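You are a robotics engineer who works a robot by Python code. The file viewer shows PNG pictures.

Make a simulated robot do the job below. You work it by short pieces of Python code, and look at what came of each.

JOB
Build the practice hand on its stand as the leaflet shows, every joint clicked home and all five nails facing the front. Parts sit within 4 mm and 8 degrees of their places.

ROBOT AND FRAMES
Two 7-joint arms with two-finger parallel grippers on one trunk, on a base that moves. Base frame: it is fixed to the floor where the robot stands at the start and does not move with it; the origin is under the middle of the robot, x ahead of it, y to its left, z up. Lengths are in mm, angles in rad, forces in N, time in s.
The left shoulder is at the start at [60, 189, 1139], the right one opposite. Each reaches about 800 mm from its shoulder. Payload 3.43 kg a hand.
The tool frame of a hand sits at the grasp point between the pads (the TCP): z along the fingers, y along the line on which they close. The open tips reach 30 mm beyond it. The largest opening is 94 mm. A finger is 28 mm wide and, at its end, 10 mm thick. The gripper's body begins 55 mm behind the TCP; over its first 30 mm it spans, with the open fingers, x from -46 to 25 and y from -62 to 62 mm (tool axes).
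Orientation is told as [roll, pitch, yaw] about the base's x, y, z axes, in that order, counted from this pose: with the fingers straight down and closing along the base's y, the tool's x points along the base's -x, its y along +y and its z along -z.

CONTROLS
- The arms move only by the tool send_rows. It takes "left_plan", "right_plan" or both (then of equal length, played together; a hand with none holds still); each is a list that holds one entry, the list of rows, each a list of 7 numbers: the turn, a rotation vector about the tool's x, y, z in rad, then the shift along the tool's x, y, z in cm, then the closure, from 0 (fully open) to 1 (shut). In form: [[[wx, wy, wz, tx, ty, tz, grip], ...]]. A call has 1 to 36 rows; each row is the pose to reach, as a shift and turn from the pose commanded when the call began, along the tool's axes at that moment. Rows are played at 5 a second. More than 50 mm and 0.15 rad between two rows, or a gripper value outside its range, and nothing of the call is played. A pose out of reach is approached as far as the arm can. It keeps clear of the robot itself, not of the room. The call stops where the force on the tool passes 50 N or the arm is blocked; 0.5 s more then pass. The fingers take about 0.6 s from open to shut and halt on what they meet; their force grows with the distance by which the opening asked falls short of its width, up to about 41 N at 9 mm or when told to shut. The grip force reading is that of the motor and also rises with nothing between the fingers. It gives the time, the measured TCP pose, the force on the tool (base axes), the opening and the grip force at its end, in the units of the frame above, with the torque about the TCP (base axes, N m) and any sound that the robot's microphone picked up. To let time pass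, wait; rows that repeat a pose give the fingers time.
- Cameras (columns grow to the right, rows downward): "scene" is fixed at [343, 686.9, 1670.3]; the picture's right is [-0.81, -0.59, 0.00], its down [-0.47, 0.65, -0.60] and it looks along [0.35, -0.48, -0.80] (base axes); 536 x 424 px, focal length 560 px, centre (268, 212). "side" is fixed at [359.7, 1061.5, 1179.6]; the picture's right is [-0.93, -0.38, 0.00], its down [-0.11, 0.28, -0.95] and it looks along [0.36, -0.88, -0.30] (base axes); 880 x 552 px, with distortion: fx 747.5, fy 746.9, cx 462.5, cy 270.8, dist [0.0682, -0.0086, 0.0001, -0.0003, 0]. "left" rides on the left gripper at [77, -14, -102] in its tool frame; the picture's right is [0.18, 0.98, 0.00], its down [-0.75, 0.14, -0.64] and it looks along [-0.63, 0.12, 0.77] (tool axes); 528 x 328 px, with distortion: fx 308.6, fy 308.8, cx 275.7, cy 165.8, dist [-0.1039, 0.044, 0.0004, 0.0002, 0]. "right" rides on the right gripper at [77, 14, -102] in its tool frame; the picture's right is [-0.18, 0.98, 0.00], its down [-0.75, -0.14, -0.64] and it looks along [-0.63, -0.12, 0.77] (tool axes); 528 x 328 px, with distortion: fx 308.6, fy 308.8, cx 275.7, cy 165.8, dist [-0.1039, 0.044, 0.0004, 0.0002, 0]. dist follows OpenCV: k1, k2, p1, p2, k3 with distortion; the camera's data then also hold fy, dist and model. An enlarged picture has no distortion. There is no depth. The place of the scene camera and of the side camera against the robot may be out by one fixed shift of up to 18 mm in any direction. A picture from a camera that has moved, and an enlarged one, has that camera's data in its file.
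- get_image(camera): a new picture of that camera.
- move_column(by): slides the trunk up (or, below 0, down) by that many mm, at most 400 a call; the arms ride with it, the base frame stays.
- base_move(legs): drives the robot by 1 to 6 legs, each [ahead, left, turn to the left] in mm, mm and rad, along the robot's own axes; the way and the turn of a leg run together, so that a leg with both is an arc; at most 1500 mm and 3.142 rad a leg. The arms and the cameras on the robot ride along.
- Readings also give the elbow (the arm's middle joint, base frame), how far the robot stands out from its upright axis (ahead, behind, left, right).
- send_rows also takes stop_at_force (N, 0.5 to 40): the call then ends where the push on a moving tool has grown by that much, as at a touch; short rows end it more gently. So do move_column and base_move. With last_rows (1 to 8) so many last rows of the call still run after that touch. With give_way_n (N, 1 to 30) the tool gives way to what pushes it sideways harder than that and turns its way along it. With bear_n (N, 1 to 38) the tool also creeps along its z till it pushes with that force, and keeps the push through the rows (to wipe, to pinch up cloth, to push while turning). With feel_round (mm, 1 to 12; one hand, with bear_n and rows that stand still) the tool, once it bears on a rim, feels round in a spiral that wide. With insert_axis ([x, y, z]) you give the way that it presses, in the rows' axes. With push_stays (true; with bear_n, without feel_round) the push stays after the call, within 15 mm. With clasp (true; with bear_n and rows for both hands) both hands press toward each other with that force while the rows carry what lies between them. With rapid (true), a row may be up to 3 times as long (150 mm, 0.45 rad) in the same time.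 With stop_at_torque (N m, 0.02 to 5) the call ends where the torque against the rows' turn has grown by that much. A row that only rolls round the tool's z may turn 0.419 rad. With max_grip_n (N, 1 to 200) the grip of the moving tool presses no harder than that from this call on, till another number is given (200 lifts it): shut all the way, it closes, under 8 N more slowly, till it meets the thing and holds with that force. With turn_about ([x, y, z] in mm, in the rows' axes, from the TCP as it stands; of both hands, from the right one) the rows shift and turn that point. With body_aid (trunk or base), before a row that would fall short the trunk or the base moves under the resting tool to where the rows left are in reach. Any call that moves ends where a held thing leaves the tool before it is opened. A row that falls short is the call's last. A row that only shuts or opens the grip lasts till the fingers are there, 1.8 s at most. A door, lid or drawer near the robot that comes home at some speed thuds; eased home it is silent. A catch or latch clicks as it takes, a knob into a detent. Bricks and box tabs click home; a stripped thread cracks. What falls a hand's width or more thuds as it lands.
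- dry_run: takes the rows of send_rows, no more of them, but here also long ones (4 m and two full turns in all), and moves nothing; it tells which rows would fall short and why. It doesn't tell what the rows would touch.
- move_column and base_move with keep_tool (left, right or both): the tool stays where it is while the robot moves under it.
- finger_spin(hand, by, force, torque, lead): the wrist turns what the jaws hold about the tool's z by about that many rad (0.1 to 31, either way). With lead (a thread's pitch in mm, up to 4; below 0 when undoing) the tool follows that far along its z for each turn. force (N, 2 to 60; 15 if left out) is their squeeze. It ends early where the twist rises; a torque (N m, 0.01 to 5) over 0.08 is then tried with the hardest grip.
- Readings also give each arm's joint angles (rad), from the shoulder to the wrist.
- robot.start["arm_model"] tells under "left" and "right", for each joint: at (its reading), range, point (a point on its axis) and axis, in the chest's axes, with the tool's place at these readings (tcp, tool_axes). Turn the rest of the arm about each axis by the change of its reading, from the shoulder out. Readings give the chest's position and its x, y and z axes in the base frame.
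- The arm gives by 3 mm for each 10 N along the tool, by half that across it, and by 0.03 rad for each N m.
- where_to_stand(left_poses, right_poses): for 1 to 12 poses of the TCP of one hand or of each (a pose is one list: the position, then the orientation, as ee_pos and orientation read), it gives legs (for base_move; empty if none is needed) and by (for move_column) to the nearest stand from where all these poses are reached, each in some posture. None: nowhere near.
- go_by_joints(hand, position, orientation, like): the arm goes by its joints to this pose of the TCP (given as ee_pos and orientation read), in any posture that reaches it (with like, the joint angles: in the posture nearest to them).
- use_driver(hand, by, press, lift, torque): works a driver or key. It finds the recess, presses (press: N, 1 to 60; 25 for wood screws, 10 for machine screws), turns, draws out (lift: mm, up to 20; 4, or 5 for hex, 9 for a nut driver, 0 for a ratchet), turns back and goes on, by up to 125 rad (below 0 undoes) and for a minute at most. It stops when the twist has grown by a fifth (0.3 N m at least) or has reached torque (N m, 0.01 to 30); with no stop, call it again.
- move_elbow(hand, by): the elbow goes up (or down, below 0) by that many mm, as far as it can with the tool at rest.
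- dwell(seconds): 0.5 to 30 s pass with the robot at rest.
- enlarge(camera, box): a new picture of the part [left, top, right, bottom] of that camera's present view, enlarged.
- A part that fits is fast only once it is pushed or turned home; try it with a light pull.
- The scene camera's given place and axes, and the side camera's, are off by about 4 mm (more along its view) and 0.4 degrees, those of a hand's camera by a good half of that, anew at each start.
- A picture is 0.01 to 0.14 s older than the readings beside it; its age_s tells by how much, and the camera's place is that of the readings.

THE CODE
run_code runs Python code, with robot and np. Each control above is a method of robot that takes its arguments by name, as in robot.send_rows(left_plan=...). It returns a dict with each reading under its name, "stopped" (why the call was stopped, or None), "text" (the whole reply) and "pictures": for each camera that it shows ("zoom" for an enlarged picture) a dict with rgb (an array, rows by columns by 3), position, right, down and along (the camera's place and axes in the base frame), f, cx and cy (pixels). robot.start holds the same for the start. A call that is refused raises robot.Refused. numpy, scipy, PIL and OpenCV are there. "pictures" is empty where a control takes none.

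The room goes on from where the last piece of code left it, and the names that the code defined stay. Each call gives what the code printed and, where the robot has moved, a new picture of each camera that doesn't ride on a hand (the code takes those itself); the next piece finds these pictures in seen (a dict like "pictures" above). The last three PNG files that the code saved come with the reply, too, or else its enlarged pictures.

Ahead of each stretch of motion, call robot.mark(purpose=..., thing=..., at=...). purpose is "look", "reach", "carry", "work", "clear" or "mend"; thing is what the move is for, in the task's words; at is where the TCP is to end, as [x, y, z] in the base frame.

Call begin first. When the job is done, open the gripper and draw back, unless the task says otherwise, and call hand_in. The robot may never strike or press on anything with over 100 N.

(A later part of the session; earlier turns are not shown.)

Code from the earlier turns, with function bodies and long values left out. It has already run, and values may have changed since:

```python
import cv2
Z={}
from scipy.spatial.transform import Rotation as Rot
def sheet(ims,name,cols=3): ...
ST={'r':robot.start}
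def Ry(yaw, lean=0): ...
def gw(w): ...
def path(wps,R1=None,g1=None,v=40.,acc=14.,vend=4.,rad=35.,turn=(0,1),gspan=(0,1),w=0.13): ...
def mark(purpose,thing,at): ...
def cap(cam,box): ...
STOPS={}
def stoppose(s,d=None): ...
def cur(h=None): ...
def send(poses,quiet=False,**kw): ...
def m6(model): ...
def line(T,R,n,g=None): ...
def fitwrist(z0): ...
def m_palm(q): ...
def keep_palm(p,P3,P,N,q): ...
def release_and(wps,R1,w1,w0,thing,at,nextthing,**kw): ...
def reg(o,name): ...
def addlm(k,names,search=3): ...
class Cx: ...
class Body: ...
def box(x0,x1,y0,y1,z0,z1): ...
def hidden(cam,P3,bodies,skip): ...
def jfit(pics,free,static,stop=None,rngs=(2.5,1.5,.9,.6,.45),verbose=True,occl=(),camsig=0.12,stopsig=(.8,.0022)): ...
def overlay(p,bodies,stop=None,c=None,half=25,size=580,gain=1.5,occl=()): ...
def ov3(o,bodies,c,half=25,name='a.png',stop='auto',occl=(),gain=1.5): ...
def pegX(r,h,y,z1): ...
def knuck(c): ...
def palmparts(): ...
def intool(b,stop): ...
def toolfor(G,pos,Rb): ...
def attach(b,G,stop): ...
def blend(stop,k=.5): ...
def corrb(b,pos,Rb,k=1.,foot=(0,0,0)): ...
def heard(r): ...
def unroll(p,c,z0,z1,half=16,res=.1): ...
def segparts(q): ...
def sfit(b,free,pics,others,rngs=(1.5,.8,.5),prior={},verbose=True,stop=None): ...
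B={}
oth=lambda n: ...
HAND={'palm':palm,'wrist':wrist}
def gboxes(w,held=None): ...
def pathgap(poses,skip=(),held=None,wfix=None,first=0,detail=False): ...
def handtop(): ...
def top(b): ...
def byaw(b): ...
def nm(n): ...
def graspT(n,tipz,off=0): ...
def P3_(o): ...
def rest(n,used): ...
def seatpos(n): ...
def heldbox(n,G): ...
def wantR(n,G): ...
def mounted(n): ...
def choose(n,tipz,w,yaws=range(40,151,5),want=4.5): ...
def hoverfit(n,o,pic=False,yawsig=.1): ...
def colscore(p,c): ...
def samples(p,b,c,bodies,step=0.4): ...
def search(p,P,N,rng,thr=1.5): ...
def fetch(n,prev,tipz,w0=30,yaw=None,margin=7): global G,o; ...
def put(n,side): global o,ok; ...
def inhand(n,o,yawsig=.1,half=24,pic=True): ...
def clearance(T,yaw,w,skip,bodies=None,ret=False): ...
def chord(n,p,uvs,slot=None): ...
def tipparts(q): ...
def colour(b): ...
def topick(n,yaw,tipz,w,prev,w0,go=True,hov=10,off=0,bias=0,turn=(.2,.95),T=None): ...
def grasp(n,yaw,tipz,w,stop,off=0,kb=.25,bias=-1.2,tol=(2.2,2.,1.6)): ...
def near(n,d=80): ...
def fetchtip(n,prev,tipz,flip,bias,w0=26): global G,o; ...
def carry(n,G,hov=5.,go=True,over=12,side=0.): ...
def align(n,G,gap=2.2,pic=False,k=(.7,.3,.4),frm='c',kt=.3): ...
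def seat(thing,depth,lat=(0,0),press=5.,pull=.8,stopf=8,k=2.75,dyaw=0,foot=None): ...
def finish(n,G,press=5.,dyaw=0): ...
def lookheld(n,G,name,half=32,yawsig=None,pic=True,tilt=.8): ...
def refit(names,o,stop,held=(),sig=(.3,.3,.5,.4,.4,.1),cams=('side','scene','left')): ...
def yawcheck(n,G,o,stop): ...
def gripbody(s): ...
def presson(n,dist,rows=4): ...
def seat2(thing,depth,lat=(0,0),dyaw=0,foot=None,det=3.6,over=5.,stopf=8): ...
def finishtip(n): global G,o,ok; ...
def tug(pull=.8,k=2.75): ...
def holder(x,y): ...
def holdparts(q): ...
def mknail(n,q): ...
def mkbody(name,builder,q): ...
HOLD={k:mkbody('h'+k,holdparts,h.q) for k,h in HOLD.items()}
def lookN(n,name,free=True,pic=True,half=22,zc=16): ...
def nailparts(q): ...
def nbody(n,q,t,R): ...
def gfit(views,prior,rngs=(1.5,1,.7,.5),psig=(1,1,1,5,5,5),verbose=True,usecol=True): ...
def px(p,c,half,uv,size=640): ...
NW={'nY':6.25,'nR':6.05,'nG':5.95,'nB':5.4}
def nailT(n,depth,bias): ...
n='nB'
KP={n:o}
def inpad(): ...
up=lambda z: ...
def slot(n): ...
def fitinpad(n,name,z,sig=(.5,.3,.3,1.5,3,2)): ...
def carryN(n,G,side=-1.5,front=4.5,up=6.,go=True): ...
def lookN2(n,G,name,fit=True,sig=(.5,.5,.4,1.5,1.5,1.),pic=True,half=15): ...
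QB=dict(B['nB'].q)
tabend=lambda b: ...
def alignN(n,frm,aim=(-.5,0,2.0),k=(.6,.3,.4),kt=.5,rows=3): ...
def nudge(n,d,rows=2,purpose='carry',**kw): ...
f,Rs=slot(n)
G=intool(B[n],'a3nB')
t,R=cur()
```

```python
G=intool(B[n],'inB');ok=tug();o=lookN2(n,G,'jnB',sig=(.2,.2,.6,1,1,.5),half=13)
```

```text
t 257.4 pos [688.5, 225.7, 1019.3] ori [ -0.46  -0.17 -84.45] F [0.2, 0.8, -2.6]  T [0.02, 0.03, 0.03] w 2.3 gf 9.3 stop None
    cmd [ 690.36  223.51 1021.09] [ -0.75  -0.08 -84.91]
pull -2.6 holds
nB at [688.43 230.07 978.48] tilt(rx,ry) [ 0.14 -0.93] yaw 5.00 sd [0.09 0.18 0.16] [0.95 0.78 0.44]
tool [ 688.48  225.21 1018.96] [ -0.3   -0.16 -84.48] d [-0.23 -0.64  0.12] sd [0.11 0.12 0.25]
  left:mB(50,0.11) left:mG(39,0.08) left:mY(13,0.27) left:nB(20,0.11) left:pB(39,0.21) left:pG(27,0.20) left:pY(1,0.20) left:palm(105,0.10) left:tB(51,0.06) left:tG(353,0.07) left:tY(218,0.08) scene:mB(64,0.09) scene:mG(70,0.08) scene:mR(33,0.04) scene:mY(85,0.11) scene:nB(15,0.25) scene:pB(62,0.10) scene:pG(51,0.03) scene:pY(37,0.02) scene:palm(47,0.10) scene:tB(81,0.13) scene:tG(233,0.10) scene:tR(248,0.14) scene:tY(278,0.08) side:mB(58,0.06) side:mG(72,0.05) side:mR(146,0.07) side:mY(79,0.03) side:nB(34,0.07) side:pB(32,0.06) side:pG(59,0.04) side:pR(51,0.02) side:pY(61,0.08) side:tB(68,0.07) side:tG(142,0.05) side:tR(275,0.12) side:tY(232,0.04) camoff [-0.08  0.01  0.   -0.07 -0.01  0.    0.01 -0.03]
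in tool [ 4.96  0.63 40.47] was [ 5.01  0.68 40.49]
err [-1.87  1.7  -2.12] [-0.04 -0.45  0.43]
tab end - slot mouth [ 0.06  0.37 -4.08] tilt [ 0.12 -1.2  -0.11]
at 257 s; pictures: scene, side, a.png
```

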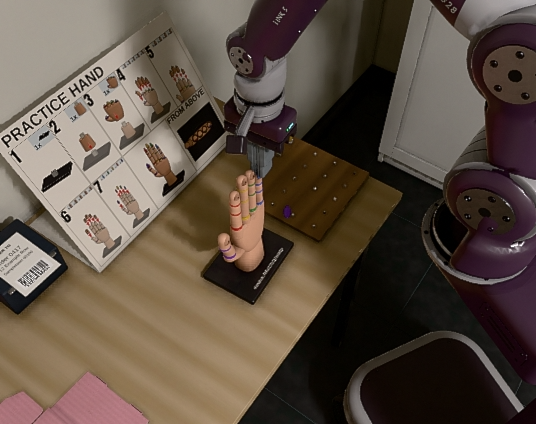

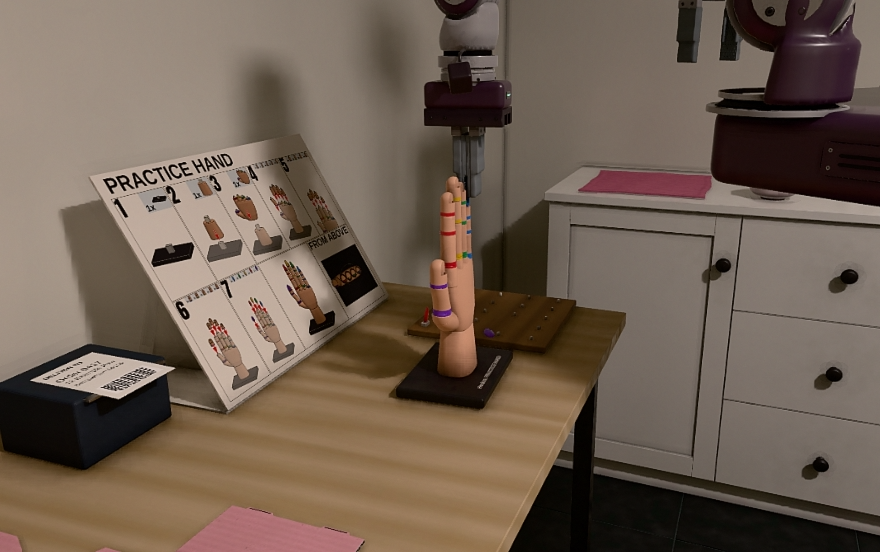

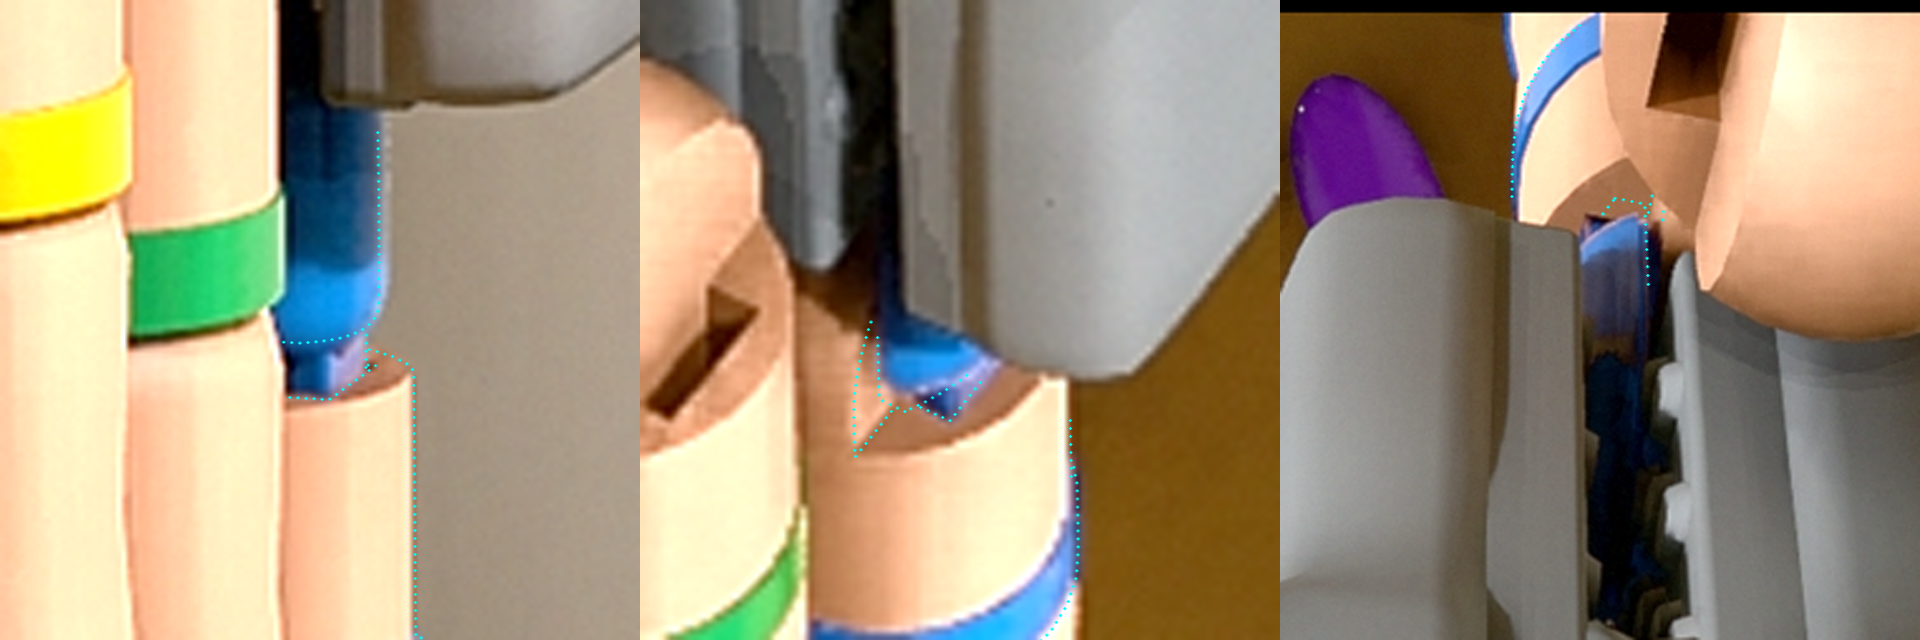

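```python
p=cap('side',[255,250,402,342]);p2=cap('scene',[120,130,210,201])
f2=lambda p,g:np.clip(np.asarray(p['rgb']).astype(float)*g,0,255).astype(np.uint8)
a1=cv2.resize(f2(p,1.7)[30:300,130:400],None,fx=3.6,fy=3.6,interpolation=cv2.INTER_CUBIC)
a2=cv2.resize(f2(p2,1.6)[50:300,110:360],(972,972),interpolation=cv2.INTER_CUBIC)
sheet([a1,a2],'a.png');print([k for k in Z])
```

```text
['side_trayL', 'side_trayR', 'scene_tray', 'side_palm', 'side_wrist', 'scene_pw', 'L_stand', 'L_tray', 'R_tray', 'side_stand', 'scene_stand', 'side_grip', 'L_nails', 'side_grip2', 'scene_grip2', 'side_h1', 'scene_h1', 'L_h1w', 'L_h1p', 'L_h1f', 'side_h4', 'scene_h4', 'L_h4']
at 257 s; pictures: a.png
```

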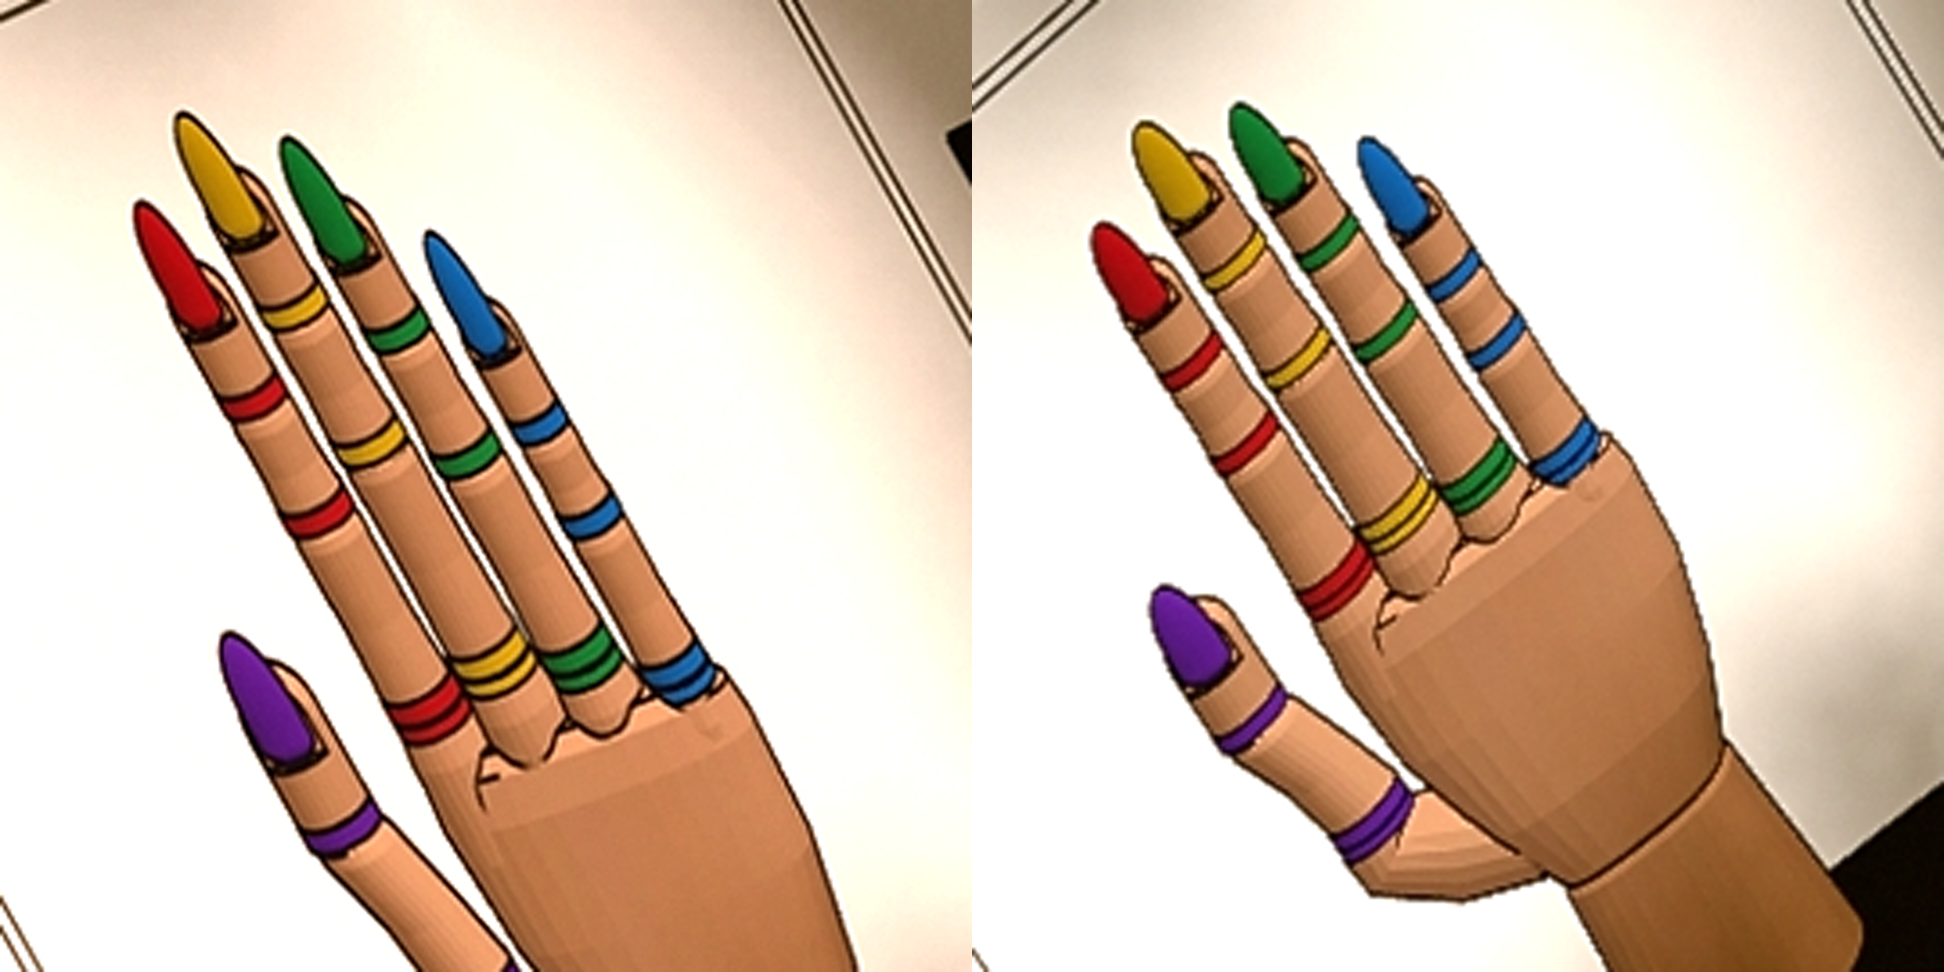

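```python
def mountedN(n,stop):
    b=B.pop(n);f,Rs=slot(n);b.R=Rs.copy();b.t=f+[0,0,b.q['tl']-4.3];HAND[n]=b
    for c in b.parts: c.use=False
    t,R=stoppose(STOPS[stop]);tc,Rc=cur();ST['cmd']=(tc+.5*np.r_[(t-tc)[:2],(t-tc)[2]+1.5],Rc)
def setnail(k,a_):
    h=HOLD[k];q=dict(QB,W=NW[k],L=22.3,cut=1.0,xf=1.9,sag=1.3*NW[k]/5.4);x=nbody(k,q,h.t+[0,0,7.2],h.R.copy())
    Q=Rot.from_euler('y',a_,degrees=True).as_matrix();pv=x.W([0,0,-3]);x.R=Q@x.R;x.t=pv+Q@(x.t-pv);B[k]=x
for k in('nG','nY','nR'): setnail(k,-10 if k=='nY' else -5)
def nailT(n,zg,bias): T=HOLD[n].W([-.8,0,0])-Ry(-88.2)[:,0]*bias;T[2]=zg;return T
def reachN(n,prev,zg,bias,w=19):
    global o
    o=topick(n,-88.2,0,w,nm(prev),10,hov=6,T=nailT(n,zg,bias))
    if not isinstance(o,dict): return
    o=lookN(n,'k'+n);KP[n]=o
    tp=stoppose(STOPS['k'+n]);l=(B[n].W(B[n].parts[0].X)-tp[0])@tp[1];print('nail across the pads',l[:,1].min(),l[:,1].max())
    if np.abs(l[:,1]).max()>w/2-1.2: print('too close to a pad');return
    blend('k'+n,.25);T=nailT(n,zg,bias);mark('reach',nm(n),T)
    send(path([T],Ry(-88.2),None,v=7,acc=3,vend=1.0))
    o=lookN(n,'d'+n,free=False);print('wanted',T,'off by',stoppose(STOPS['d'+n])[0]-T);return T
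mountedN('nB','jnB');n='nG';T=reachN(n,'nB',819.2,4.5)
```

```text
gaps 3.9nB 4.8nB 15.6nB 26.2nB 45.0tB 52.4tG 46.6nB 47.9nB 61.7tB 47.3nG 27.2nG 14.5nG 9.7nG
13 rows, gap 3.9
t 257.9 pos [689.2, 226.0, 1022.0] ori [ -0.46  -0.29 -84.86] F [-0.8, -0.1, -1.2] [0.01, 0.25, -0.89] T [0.0, -0.01, 0.01] w 10.0 gf 0.1 stop None
    cmd [ 689.42  224.36 1020.78] [ -0.75  -0.08 -84.91]
t 260.9 pos [794.2, 48.4, 835.9] ori [  0.29  -0.17 -87.95] F [0.1, -0.1, 0.1]  T [-0.02, 0.01, -0.01] w 18.5 gf 0.0 stop None
    cmd [794.77  49.26 836.78] [  0.    0.  -88.2]
nG at [794.79  53.7  778.5 ] tilt(rx,ry) [-0.26 -8.98] yaw 1.76 sd [0.08 0.2  0.14] [1.23 0.34 0.56]
tool [795.25  47.41 835.64] [  0.3   -0.16 -87.95] d [ 0.44 -0.69  0.2 ] sd [0.15 0.13 0.22]
  left:hnB(56,0.06) left:hnG(191,0.08) left:hnP(64,0.08) left:hnY(23,0.18) left:nG(138,0.15) left:pegs(106,0.11) scene:hnG(80,0.17) scene:hnP(26,0.08) scene:hnY(60,0.08) scene:nG(81,0.08) scene:pegs(134,0.16) camoff [ 0.04  0.04 -0.05 -0.06 -0.15 -0.13]
nail across the pads -4.4017429130197625 0.0791552184885263
err [ 0.49 -1.85 -1.14] [-0.15 -0.31  0.25]
t 262.3 pos [795.5, 50.3, 820.3] ori [  0.29  -0.17 -87.95] F [0.0, -0.6, 0.4]  T [0.03, 0.03, 0.01] w 18.5 gf 0.0 stop None
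    cmd [794.77  49.26 819.2 ] [  0.    0.  -88.2]
tool [796.13  50.03 819.76] [  0.31  -0.17 -87.95] d [ 0.14 -0.27 -0.34] sd [0.13 0.12 0.21]
  left:hnB(88,0.05) left:hnG(189,0.07) left:hnP(63,0.09) left:hnY(19,0.24) left:pegs(110,0.10) scene:hnG(57,0.22) scene:hnY(33,0.10) scene:pegs(134,0.12) camoff [ 0.04  0.04 -0.04 -0.04 -0.19 -0.05]
wanted [794.77  49.26 819.2 ] off by [1.36 0.77 0.56]
at 262 s; pictures: scene, side, a.png
```

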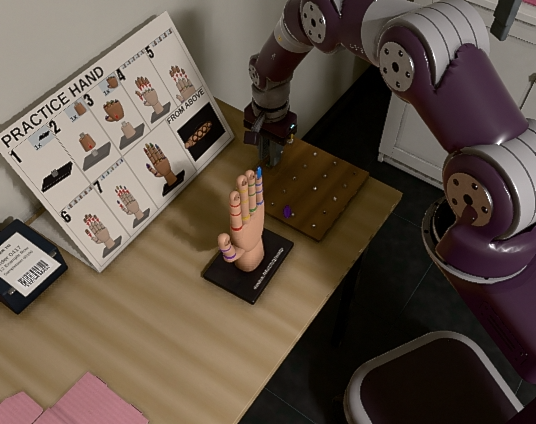

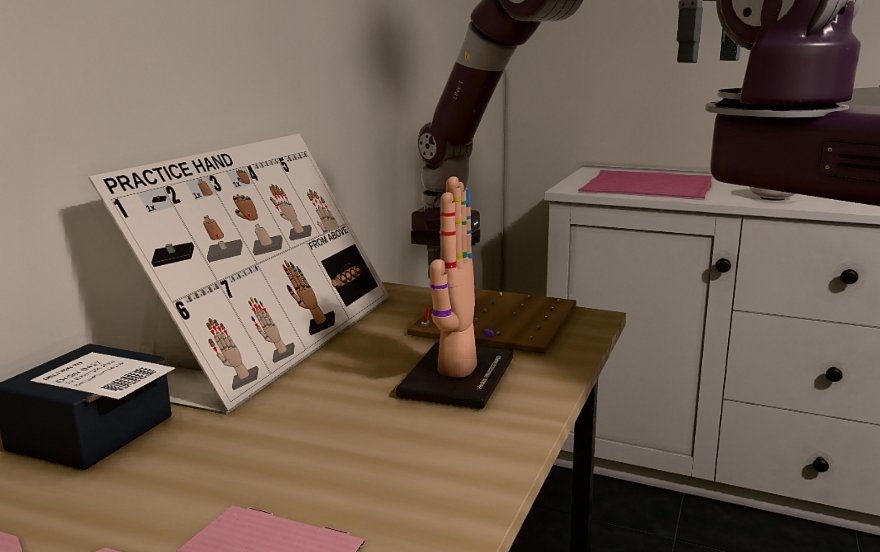

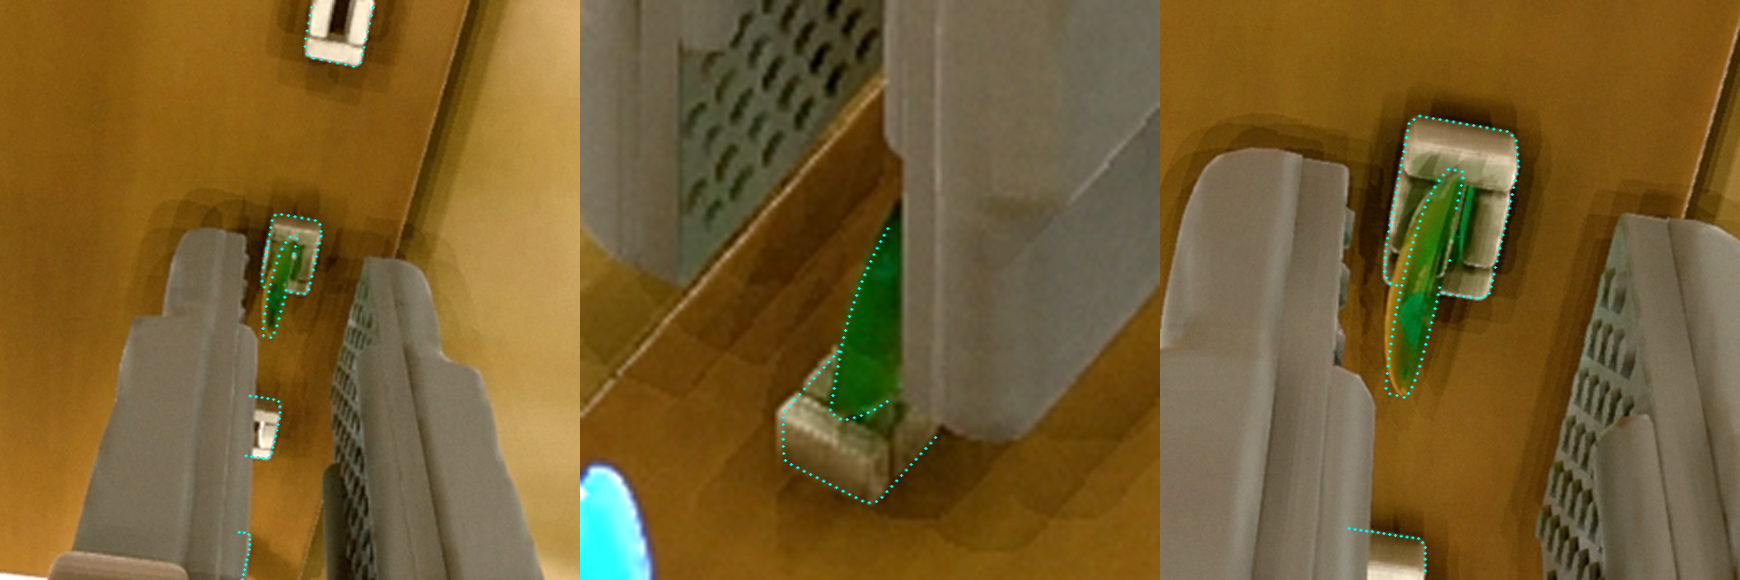

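```python
def closeN(n,T):
    global o,G
    t,R=cur();e=stoppose(STOPS['d'+n])[0]-T;t=t-np.array([.8,.6,.8])*e
    r=send([(t,R,gw(10)),(t,R,1.0),(t,R,1.0)],max_grip_n=7)
    b=B[n];h=HOLD[n];b.R=h.R.copy();b.t=h.t+[0,0,7.2]
    o=lookN(n,'g'+n,free=False,half=16,zc=12);G=intool(b,'g'+n);print('in tool',G[0]);G=(np.array([G[0][0],.6,G[0][2]]),G[1]);blend('g'+n,.3)
closeN(n,T)
```

```text
t 263.6 pos [795.1, 49.3, 819.6] ori [  0.     0.   -87.89] F [-0.7, -0.4, 1.6] [-0.92, 0.39, 0.19] T [0.0, 0.04, -0.01] w 2.5 gf 7.8 stop None
    cmd [793.68  48.8  818.75] [  0.    0.  -88.2]
tool [795.27  48.78 819.62] [  0.01  -0.06 -87.96] d [-0.12 -0.36  0.31] sd [0.14 0.13 0.23]
  left:hnB(81,0.03) left:hnG(84,0.07) left:pegs(116,0.06) scene:hnG(59,0.20) scene:hnP(42,0.09) scene:hnY(30,0.08) scene:pegs(130,0.12) camoff [ 0.04  0.05 -0.04 -0.06 -0.2  -0.09]
in tool [ 5.05  0.33 41.1 ]
err [ 1.59 -0.03  0.87] [-0.06 -0.01  0.24]
at 264 s; pictures: scene, side, a.png
```

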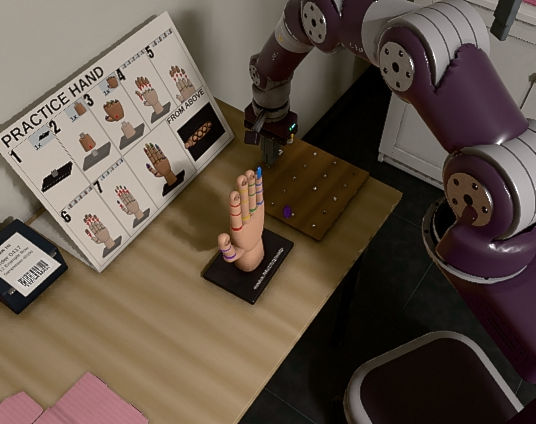

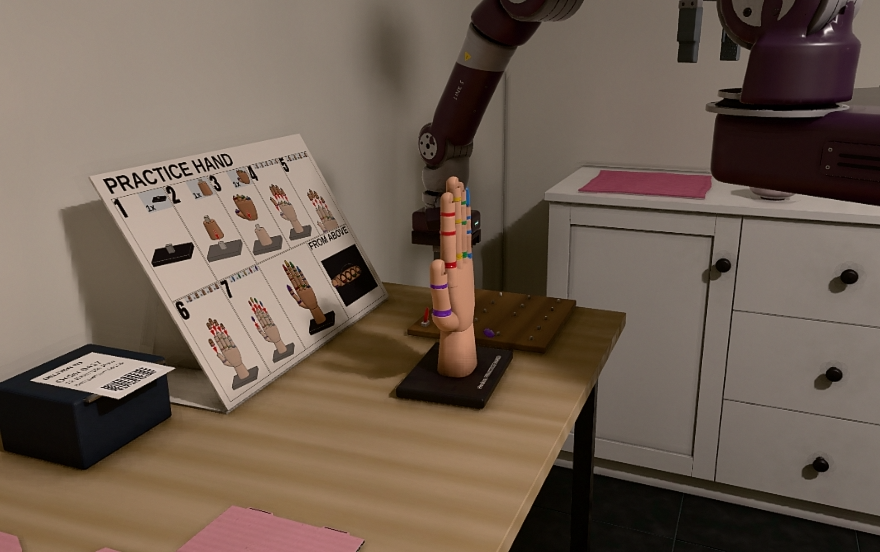

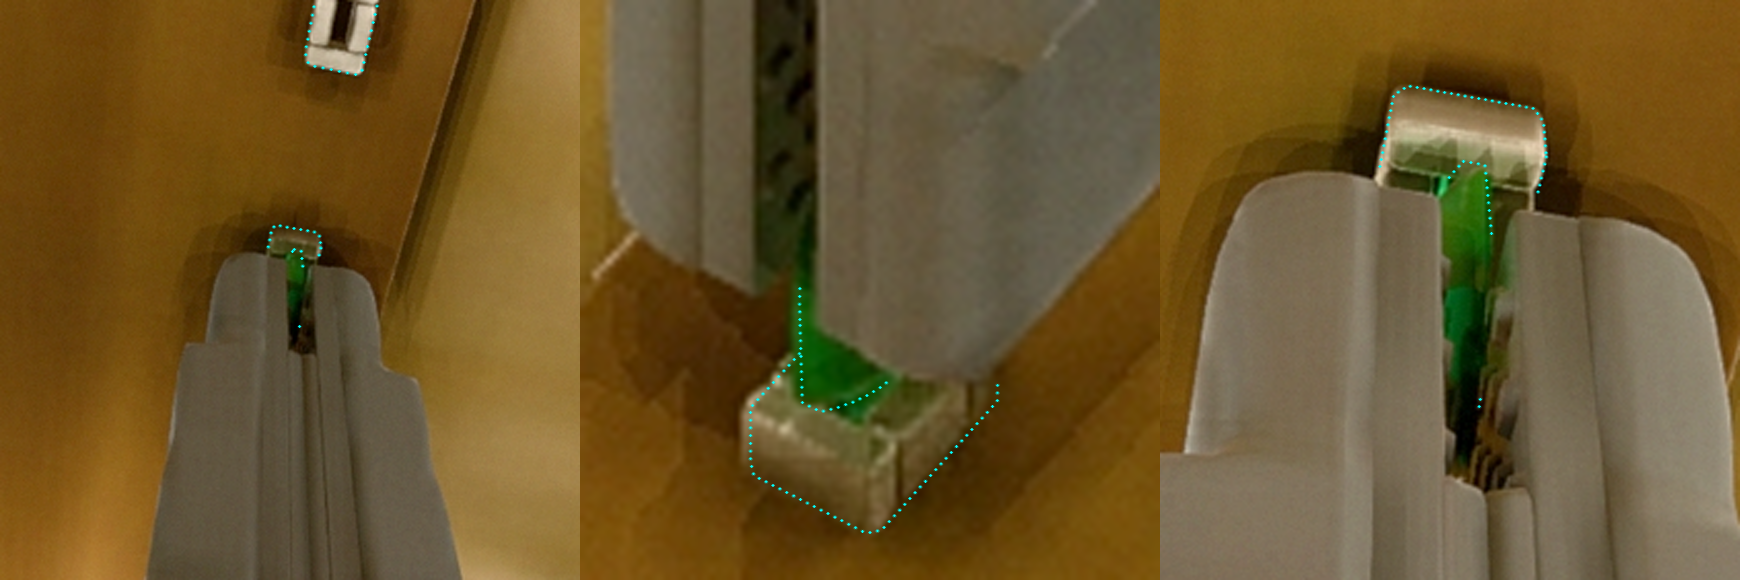

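```python
o=carryN(n,G)
def fitN(n,name,o,shape=False):
    global G
    st=[x for k,x in HAND.items() if k!='wrist'];f,Rs=slot(n)
    jfit([o[k] for k in('side','scene','left','zoom')],[],st,name,occl=[B[n]],rngs=(1,.6,.4),verbose=False);attach(B[n],G,name)
    if shape: B[n],=gfit([(B[n],[o['side'],o['scene'],o['zoom']],st)],dict(W=.3,xf=.3,sag=.3,th=.3,tl=.3,cut=.5),rngs=(1.,.7,.5,.35),psig=(.5,.5,.5,1.2,1.2,1))
    else: jfit([o['side'],o['scene'],o['zoom']],[(B[n],[.4,.4,.4,1.2,1.2,.7])],[],None,occl=st,rngs=(.9,.6,.4,.3),camsig=.03)
    b=B[n];G=intool(b,name);print('in tool',G[0],'tab end - slot mouth',Rs.T@(tabend(b)-f),'tilt',np.degrees(Rot.from_matrix(Rs.T@b.R).as_rotvec()))
    sheet([overlay(o[k],[b,HAND['t'+n[1]]],name,b.W([0,0,-3])*.7+f*.3,12,size=640,occl=[x for x in st if x.name!='t'+n[1]],gain=1.8) for k in('side','scene','zoom')],'a.png')
if o: fitN(n,'c'+n,o,True)
```

```text
gaps 56.4nY 57.1nY 60.8nY 72.5nY 72.2tB 57.2nB 52.7nB 56.0nB 68.3tB 52.5tB 37.3nB 26.7nB 20.5tG 12.0tG 5.0tG 4.6tG
16 4.6
t 267.2 pos [681.0, 245.8, 1053.0] ori [  0.06  -0.29 -84.28] F [-0.4, -0.2, -0.2]  T [-0.02, 0.02, 0.01] w 2.5 gf 7.1 stop None
    cmd [ 681.19  244.68 1053.04] [  0.01  -0.06 -84.31]
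err [0.06 1.46 0.28] [-0.2  -0.29  0.  ]
tab end - slot mouth [-4.07 -0.24  6.42] tilt [-0.23 -0.27  0.  ]
{'W': 5.56, 'xf': 1.06, 'sag': 0.6, 'th': 1.77, 'tl': 6.47, 'cut': 0.99} med 0.072 180
in tool [ 4.99  0.57 41.72] tab end - slot mouth [-3.79 -0.17  5.85] tilt [ 1.17 -3.51  1.44]
at 267 s; pictures: scene, side, a.png
```

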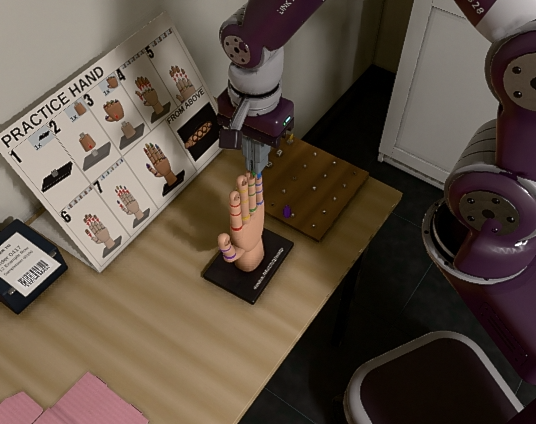

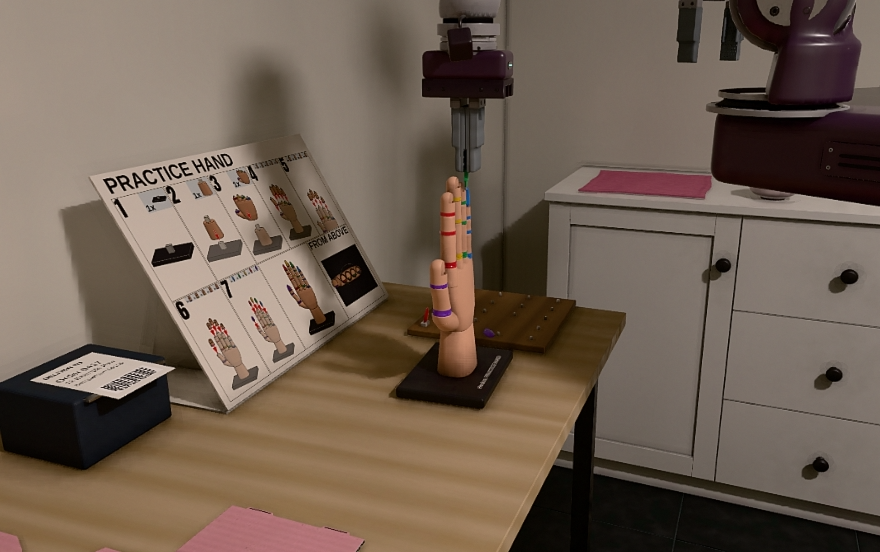

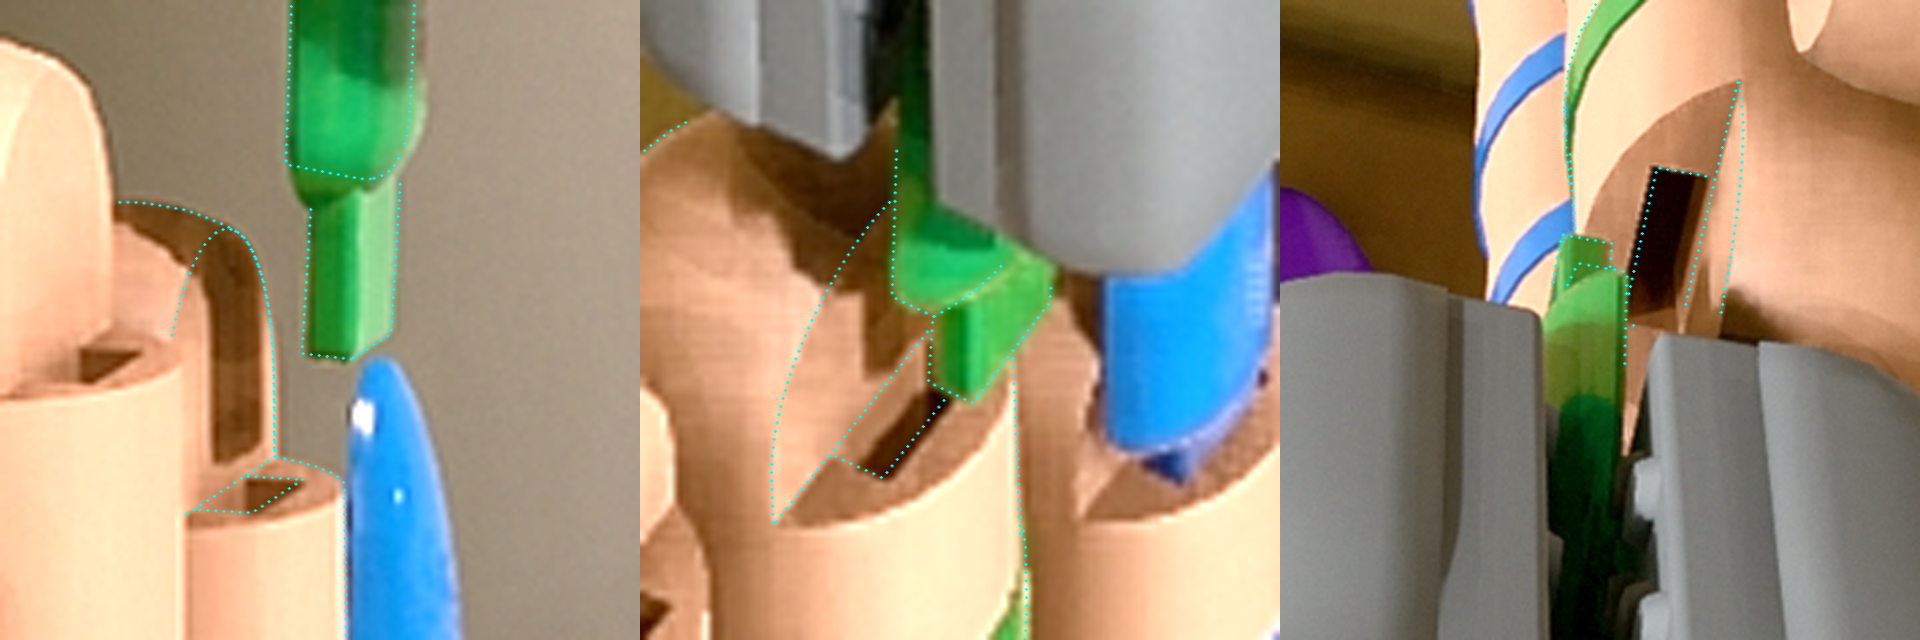

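```python
def tabonly(n,name):
    b=B[n];e0=tabend(b);Rb=stoppose(STOPS[name])[1]@Ry(-90).T@Rot.from_rotvec(np.radians([0,-.7,0])).as_matrix()
    q=dict(QB,W=NW[n],L=22.3,cut=.8,xf=1.9,sag=1.3*NW[n]/5.4,tl=6.2,tw=2.85);B[n]=nbody(n,q,e0+Rb@[0,0,q['tl']],Rb);B[n].parts[0].use=False
tabonly(n,'c'+n);G=intool(B[n],'c'+n);fitN(n,'c'+n,o);import shutil;shutil.copy('a.png','b.png')
alignN(n,'c'+n,aim=(0.1,0,2.2),k=(.5,.3,.4),kt=0);o=lookN2(n,G,'a'+n,sig=(.15,.15,.15,.3,.3,.3),half=10)
```

```text
nG at [ 681.7   251.13 1011.34] tilt(rx,ry) [-0.14 -1.31] yaw 5.76 sd [0.12 0.16 0.13] [1.1  1.02 0.65]
  left:nG(11,0.05) scene:nG(26,0.10) side:nG(37,0.04) camoff [ 0.  0. -0. -0.  0. -0.]
in tool [ 5.16  0.79 41.96] tab end - slot mouth [-3.82 -0.17  5.86] tilt [-0.27 -1.3   0.34]
t 268.0 pos [684.7, 248.1, 1048.9] ori [  0.17  -0.29 -84.28] F [0.0, 0.6, 0.2]  T [0.01, -0.01, 0.02] w 2.5 gf 7.5 stop None
    cmd [ 685.07  245.65 1049.5 ] [  0.01  -0.06 -84.31]
nG at [ 685.51  252.48 1007.52] tilt(rx,ry) [-0.12 -1.27] yaw 5.71 sd [0.07 0.1  0.12] [0.3  0.29 0.29]
tool [ 684.94  247.42 1049.53] [  0.37  -0.27 -84.34] d [-0.04  0.2   0.85] sd [0.12 0.15 0.34]
  left:mB(47,0.09) left:mG(39,0.06) left:mY(67,0.12) left:nG(18,0.06) left:pB(58,0.07) left:pG(37,0.30) left:pY(46,0.20) left:palm(128,0.12) left:tB(7,0.06) left:tG(160,0.11) left:tR(129,0.15) left:tY(332,0.10) scene:mB(64,0.08) scene:mG(69,0.07) scene:mR(32,0.06) scene:mY(84,0.09) scene:nG(23,0.05) scene:pB(62,0.08) scene:pG(53,0.06) scene:pY(35,0.02) scene:palm(41,0.04) scene:tB(110,0.07) scene:tG(124,0.12) scene:tR(233,0.14) scene:tY(278,0.09) side:mB(28,0.04) side:mG(72,0.07) side:mR(71,0.06) side:mY(79,0.03) side:nG(36,0.07) side:pG(14,0.04) side:pY(18,0.09) side:tB(68,0.05) side:tG(85,0.04) side:tR(269,0.14) side:tY(241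,0.05) camoff [ 0.02  0.05  0.09 -0.01 -0.02  0.03  0.02 -0.05]
in tool [ 5.18  0.79 42.  ] was [ 5.16  0.79 41.96]
err [-0.12  1.78  0.04] [-0.18 -0.39 -0.02]
tab end - slot mouth [0.09 0.83 2.03] tilt [-0.25 -1.25  0.3 ]
at 268 s; pictures: scene, side, b.png, a.png
```

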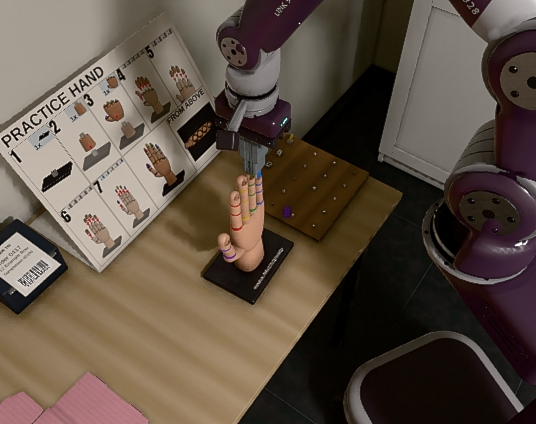

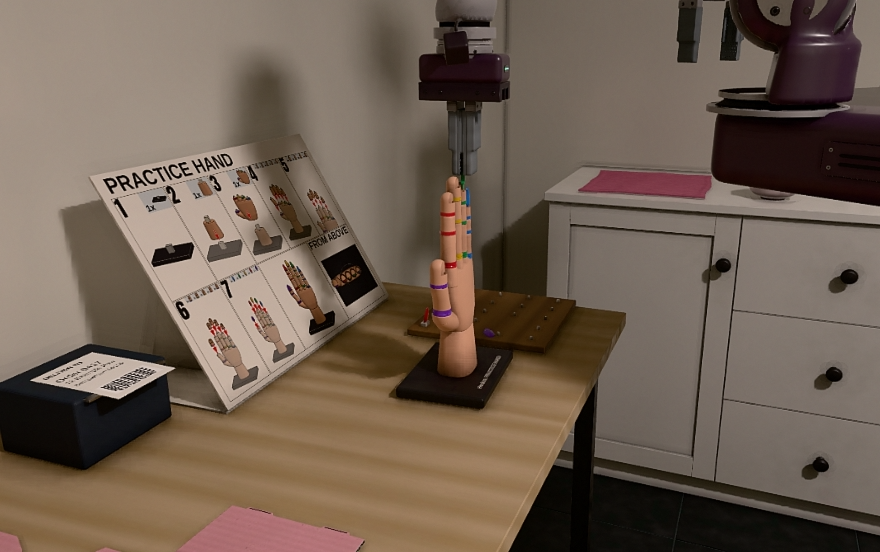

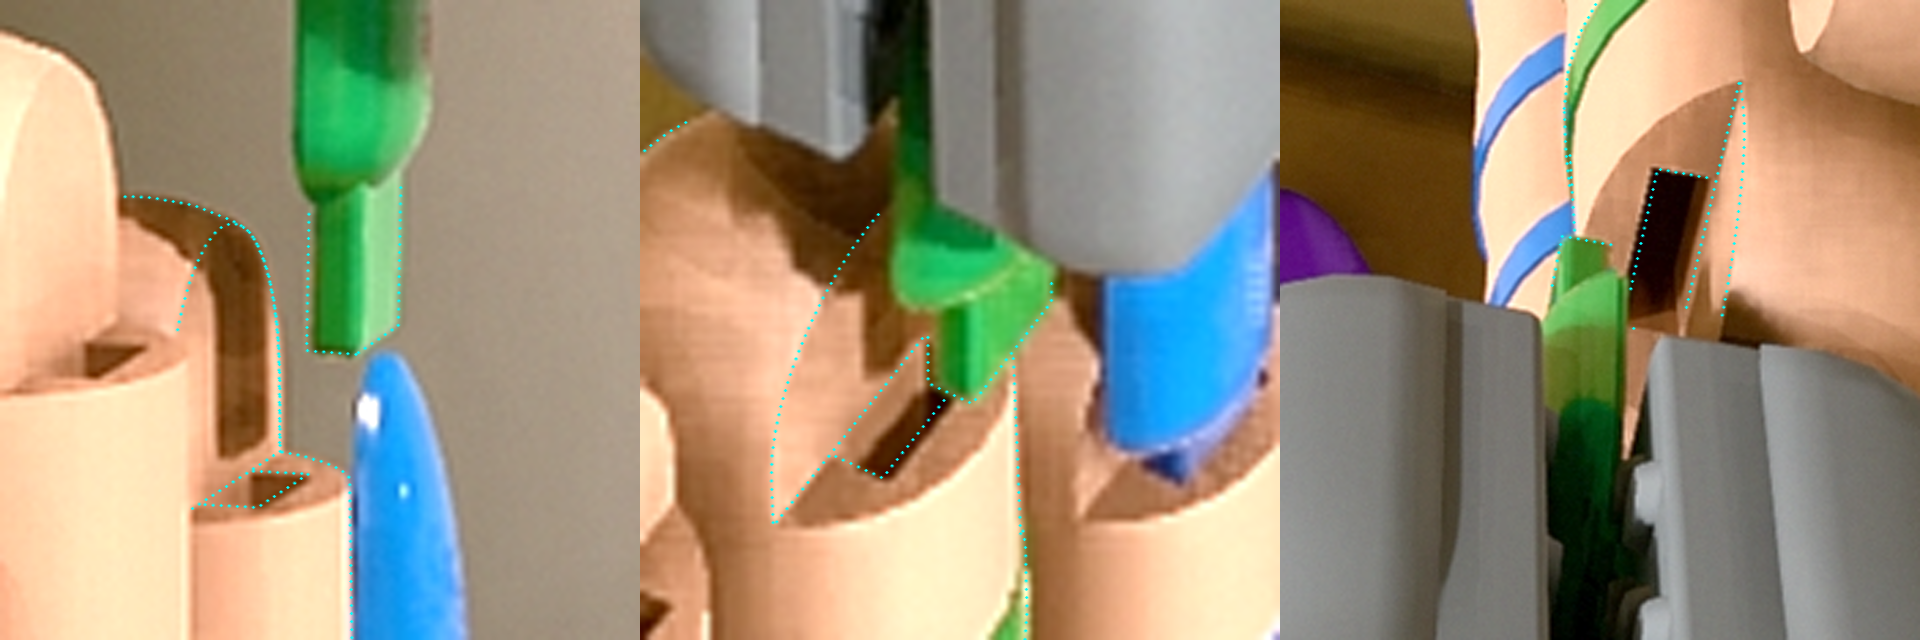

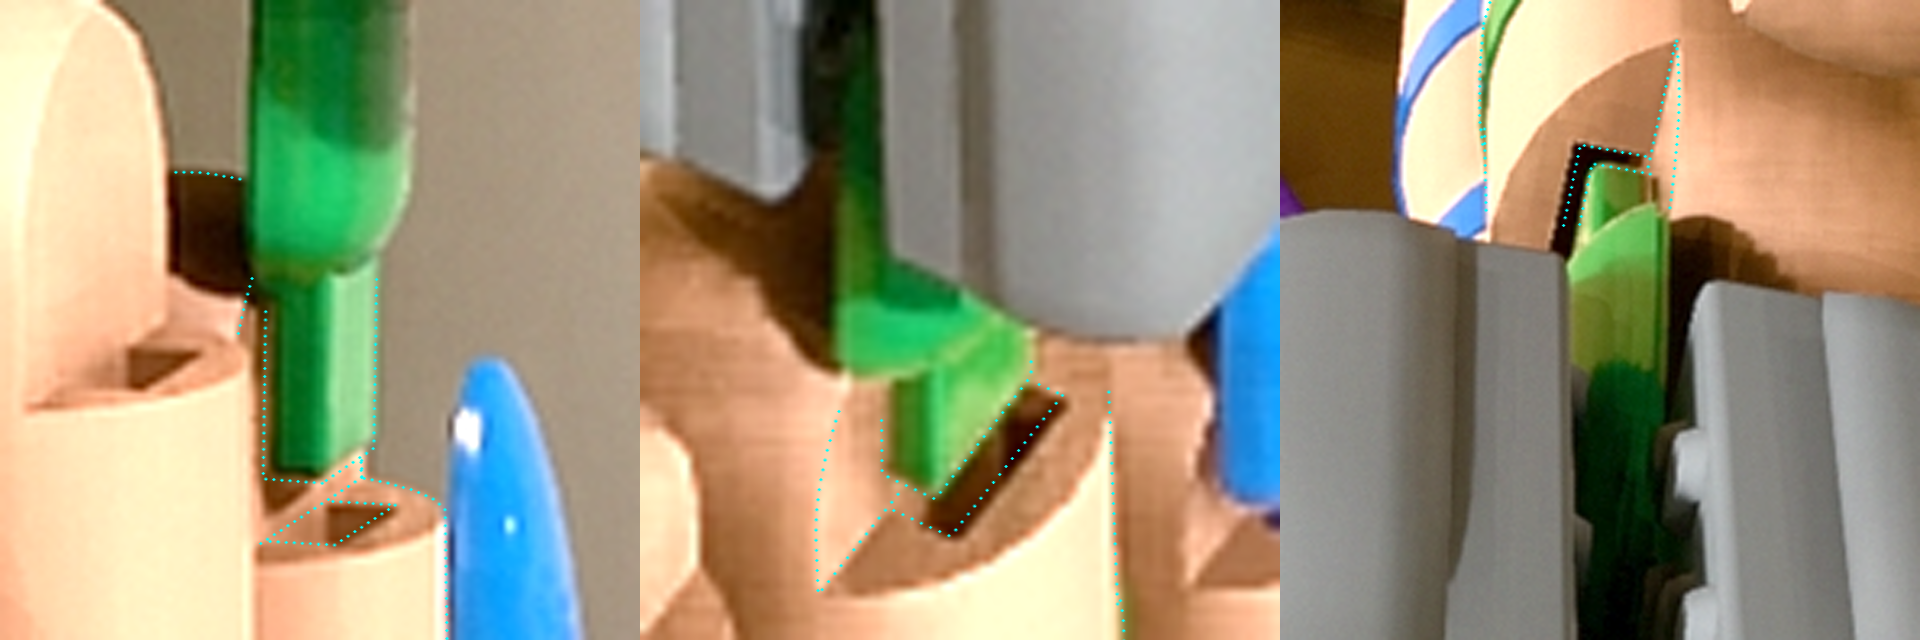

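```python
def enterN(n,frm,name,kx=.7,ky=.9,xaim=.3):
    global o,G
    G=intool(B[n],frm);t,R=cur();f,Rs=slot(n);e=Rs.T@(tabend(B[n])-f);mark('work',nm(n),t-[0,0,e[2]+4.3]);dx=kx*(xaim-e[0]);dy=-ky*e[1];dz=e[2]+1.3
    r=send([(t+Rs@np.array(d),R,1.0) for d in((.7*dx,.7*dy,-.12*dz),(dx,dy,-.35*dz),(dx,dy,-.68*dz),(dx,dy,-dz))],stop_at_force=2.5)
    o=lookN2(n,G,name,sig=(.15,.15,.15,.3,.3,.3),half=10);return r
r=enterN(n,'a'+n,'e'+n)
```

```text
t 269.1 pos [684.8, 245.6, 1045.6] ori [  0.17  -0.29 -84.28] F [0.2, -0.3, 1.0]  T [0.05, 0.04, 0.02] w 2.5 gf 7.5 stop None
    cmd [ 685.28  244.92 1046.17] [  0.01  -0.06 -84.31]
nG at [ 685.82  251.   1003.96] tilt(rx,ry) [-0.15 -1.24] yaw 5.76 sd [0.09 0.14 0.15] [0.3 0.3 0.3]
tool [ 685.16  246.02 1046.2 ] [  0.42  -0.29 -84.29] d [0.46 0.91 0.19] sd [0.12 0.15 0.35]
  left:mB(47,0.09) left:mG(43,0.10) left:mY(62,0.10) left:pB(64,0.07) left:pG(34,0.33) left:pY(44,0.23) left:palm(127,0.12) left:tB(7,0.10) left:tG(172,0.13) left:tR(120,0.15) left:tY(344,0.10) scene:mB(64,0.07) scene:mG(69,0.07) scene:mR(32,0.07) scene:mY(84,0.08) scene:nG(3,0.18) scene:pB(65,0.07) scene:pG(56,0.04) scene:pY(35,0.03) scene:palm(39,0.04) scene:tB(111,0.08) scene:tG(115,0.10) scene:tR(241,0.13) scene:tY(282,0.08) side:mB(28,0.06) side:mG(71,0.07) side:mR(71,0.06) side:mY(79,0.04) side:nG(18,0.05) side:pG(14,0.04) side:pY(18,0.10) side:tB(68,0.04) side:tG(71,0.05) side:tR(265,0.12) side:tY(238,0.05) camoff [ 0.05  0.02  0.15 -0.1  -0.04 -0.    0.03 -0.01]
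in tool [ 5.11  0.84 42.22] was [ 5.18  0.79 42.  ]
err [-0.12  1.09  0.04] [-0.19 -0.43  0.03]
tab end - slot mouth [ 0.26 -0.69 -1.52] tilt [-0.27 -1.22  0.35]
at 269 s; pictures: scene, side, a.png
```

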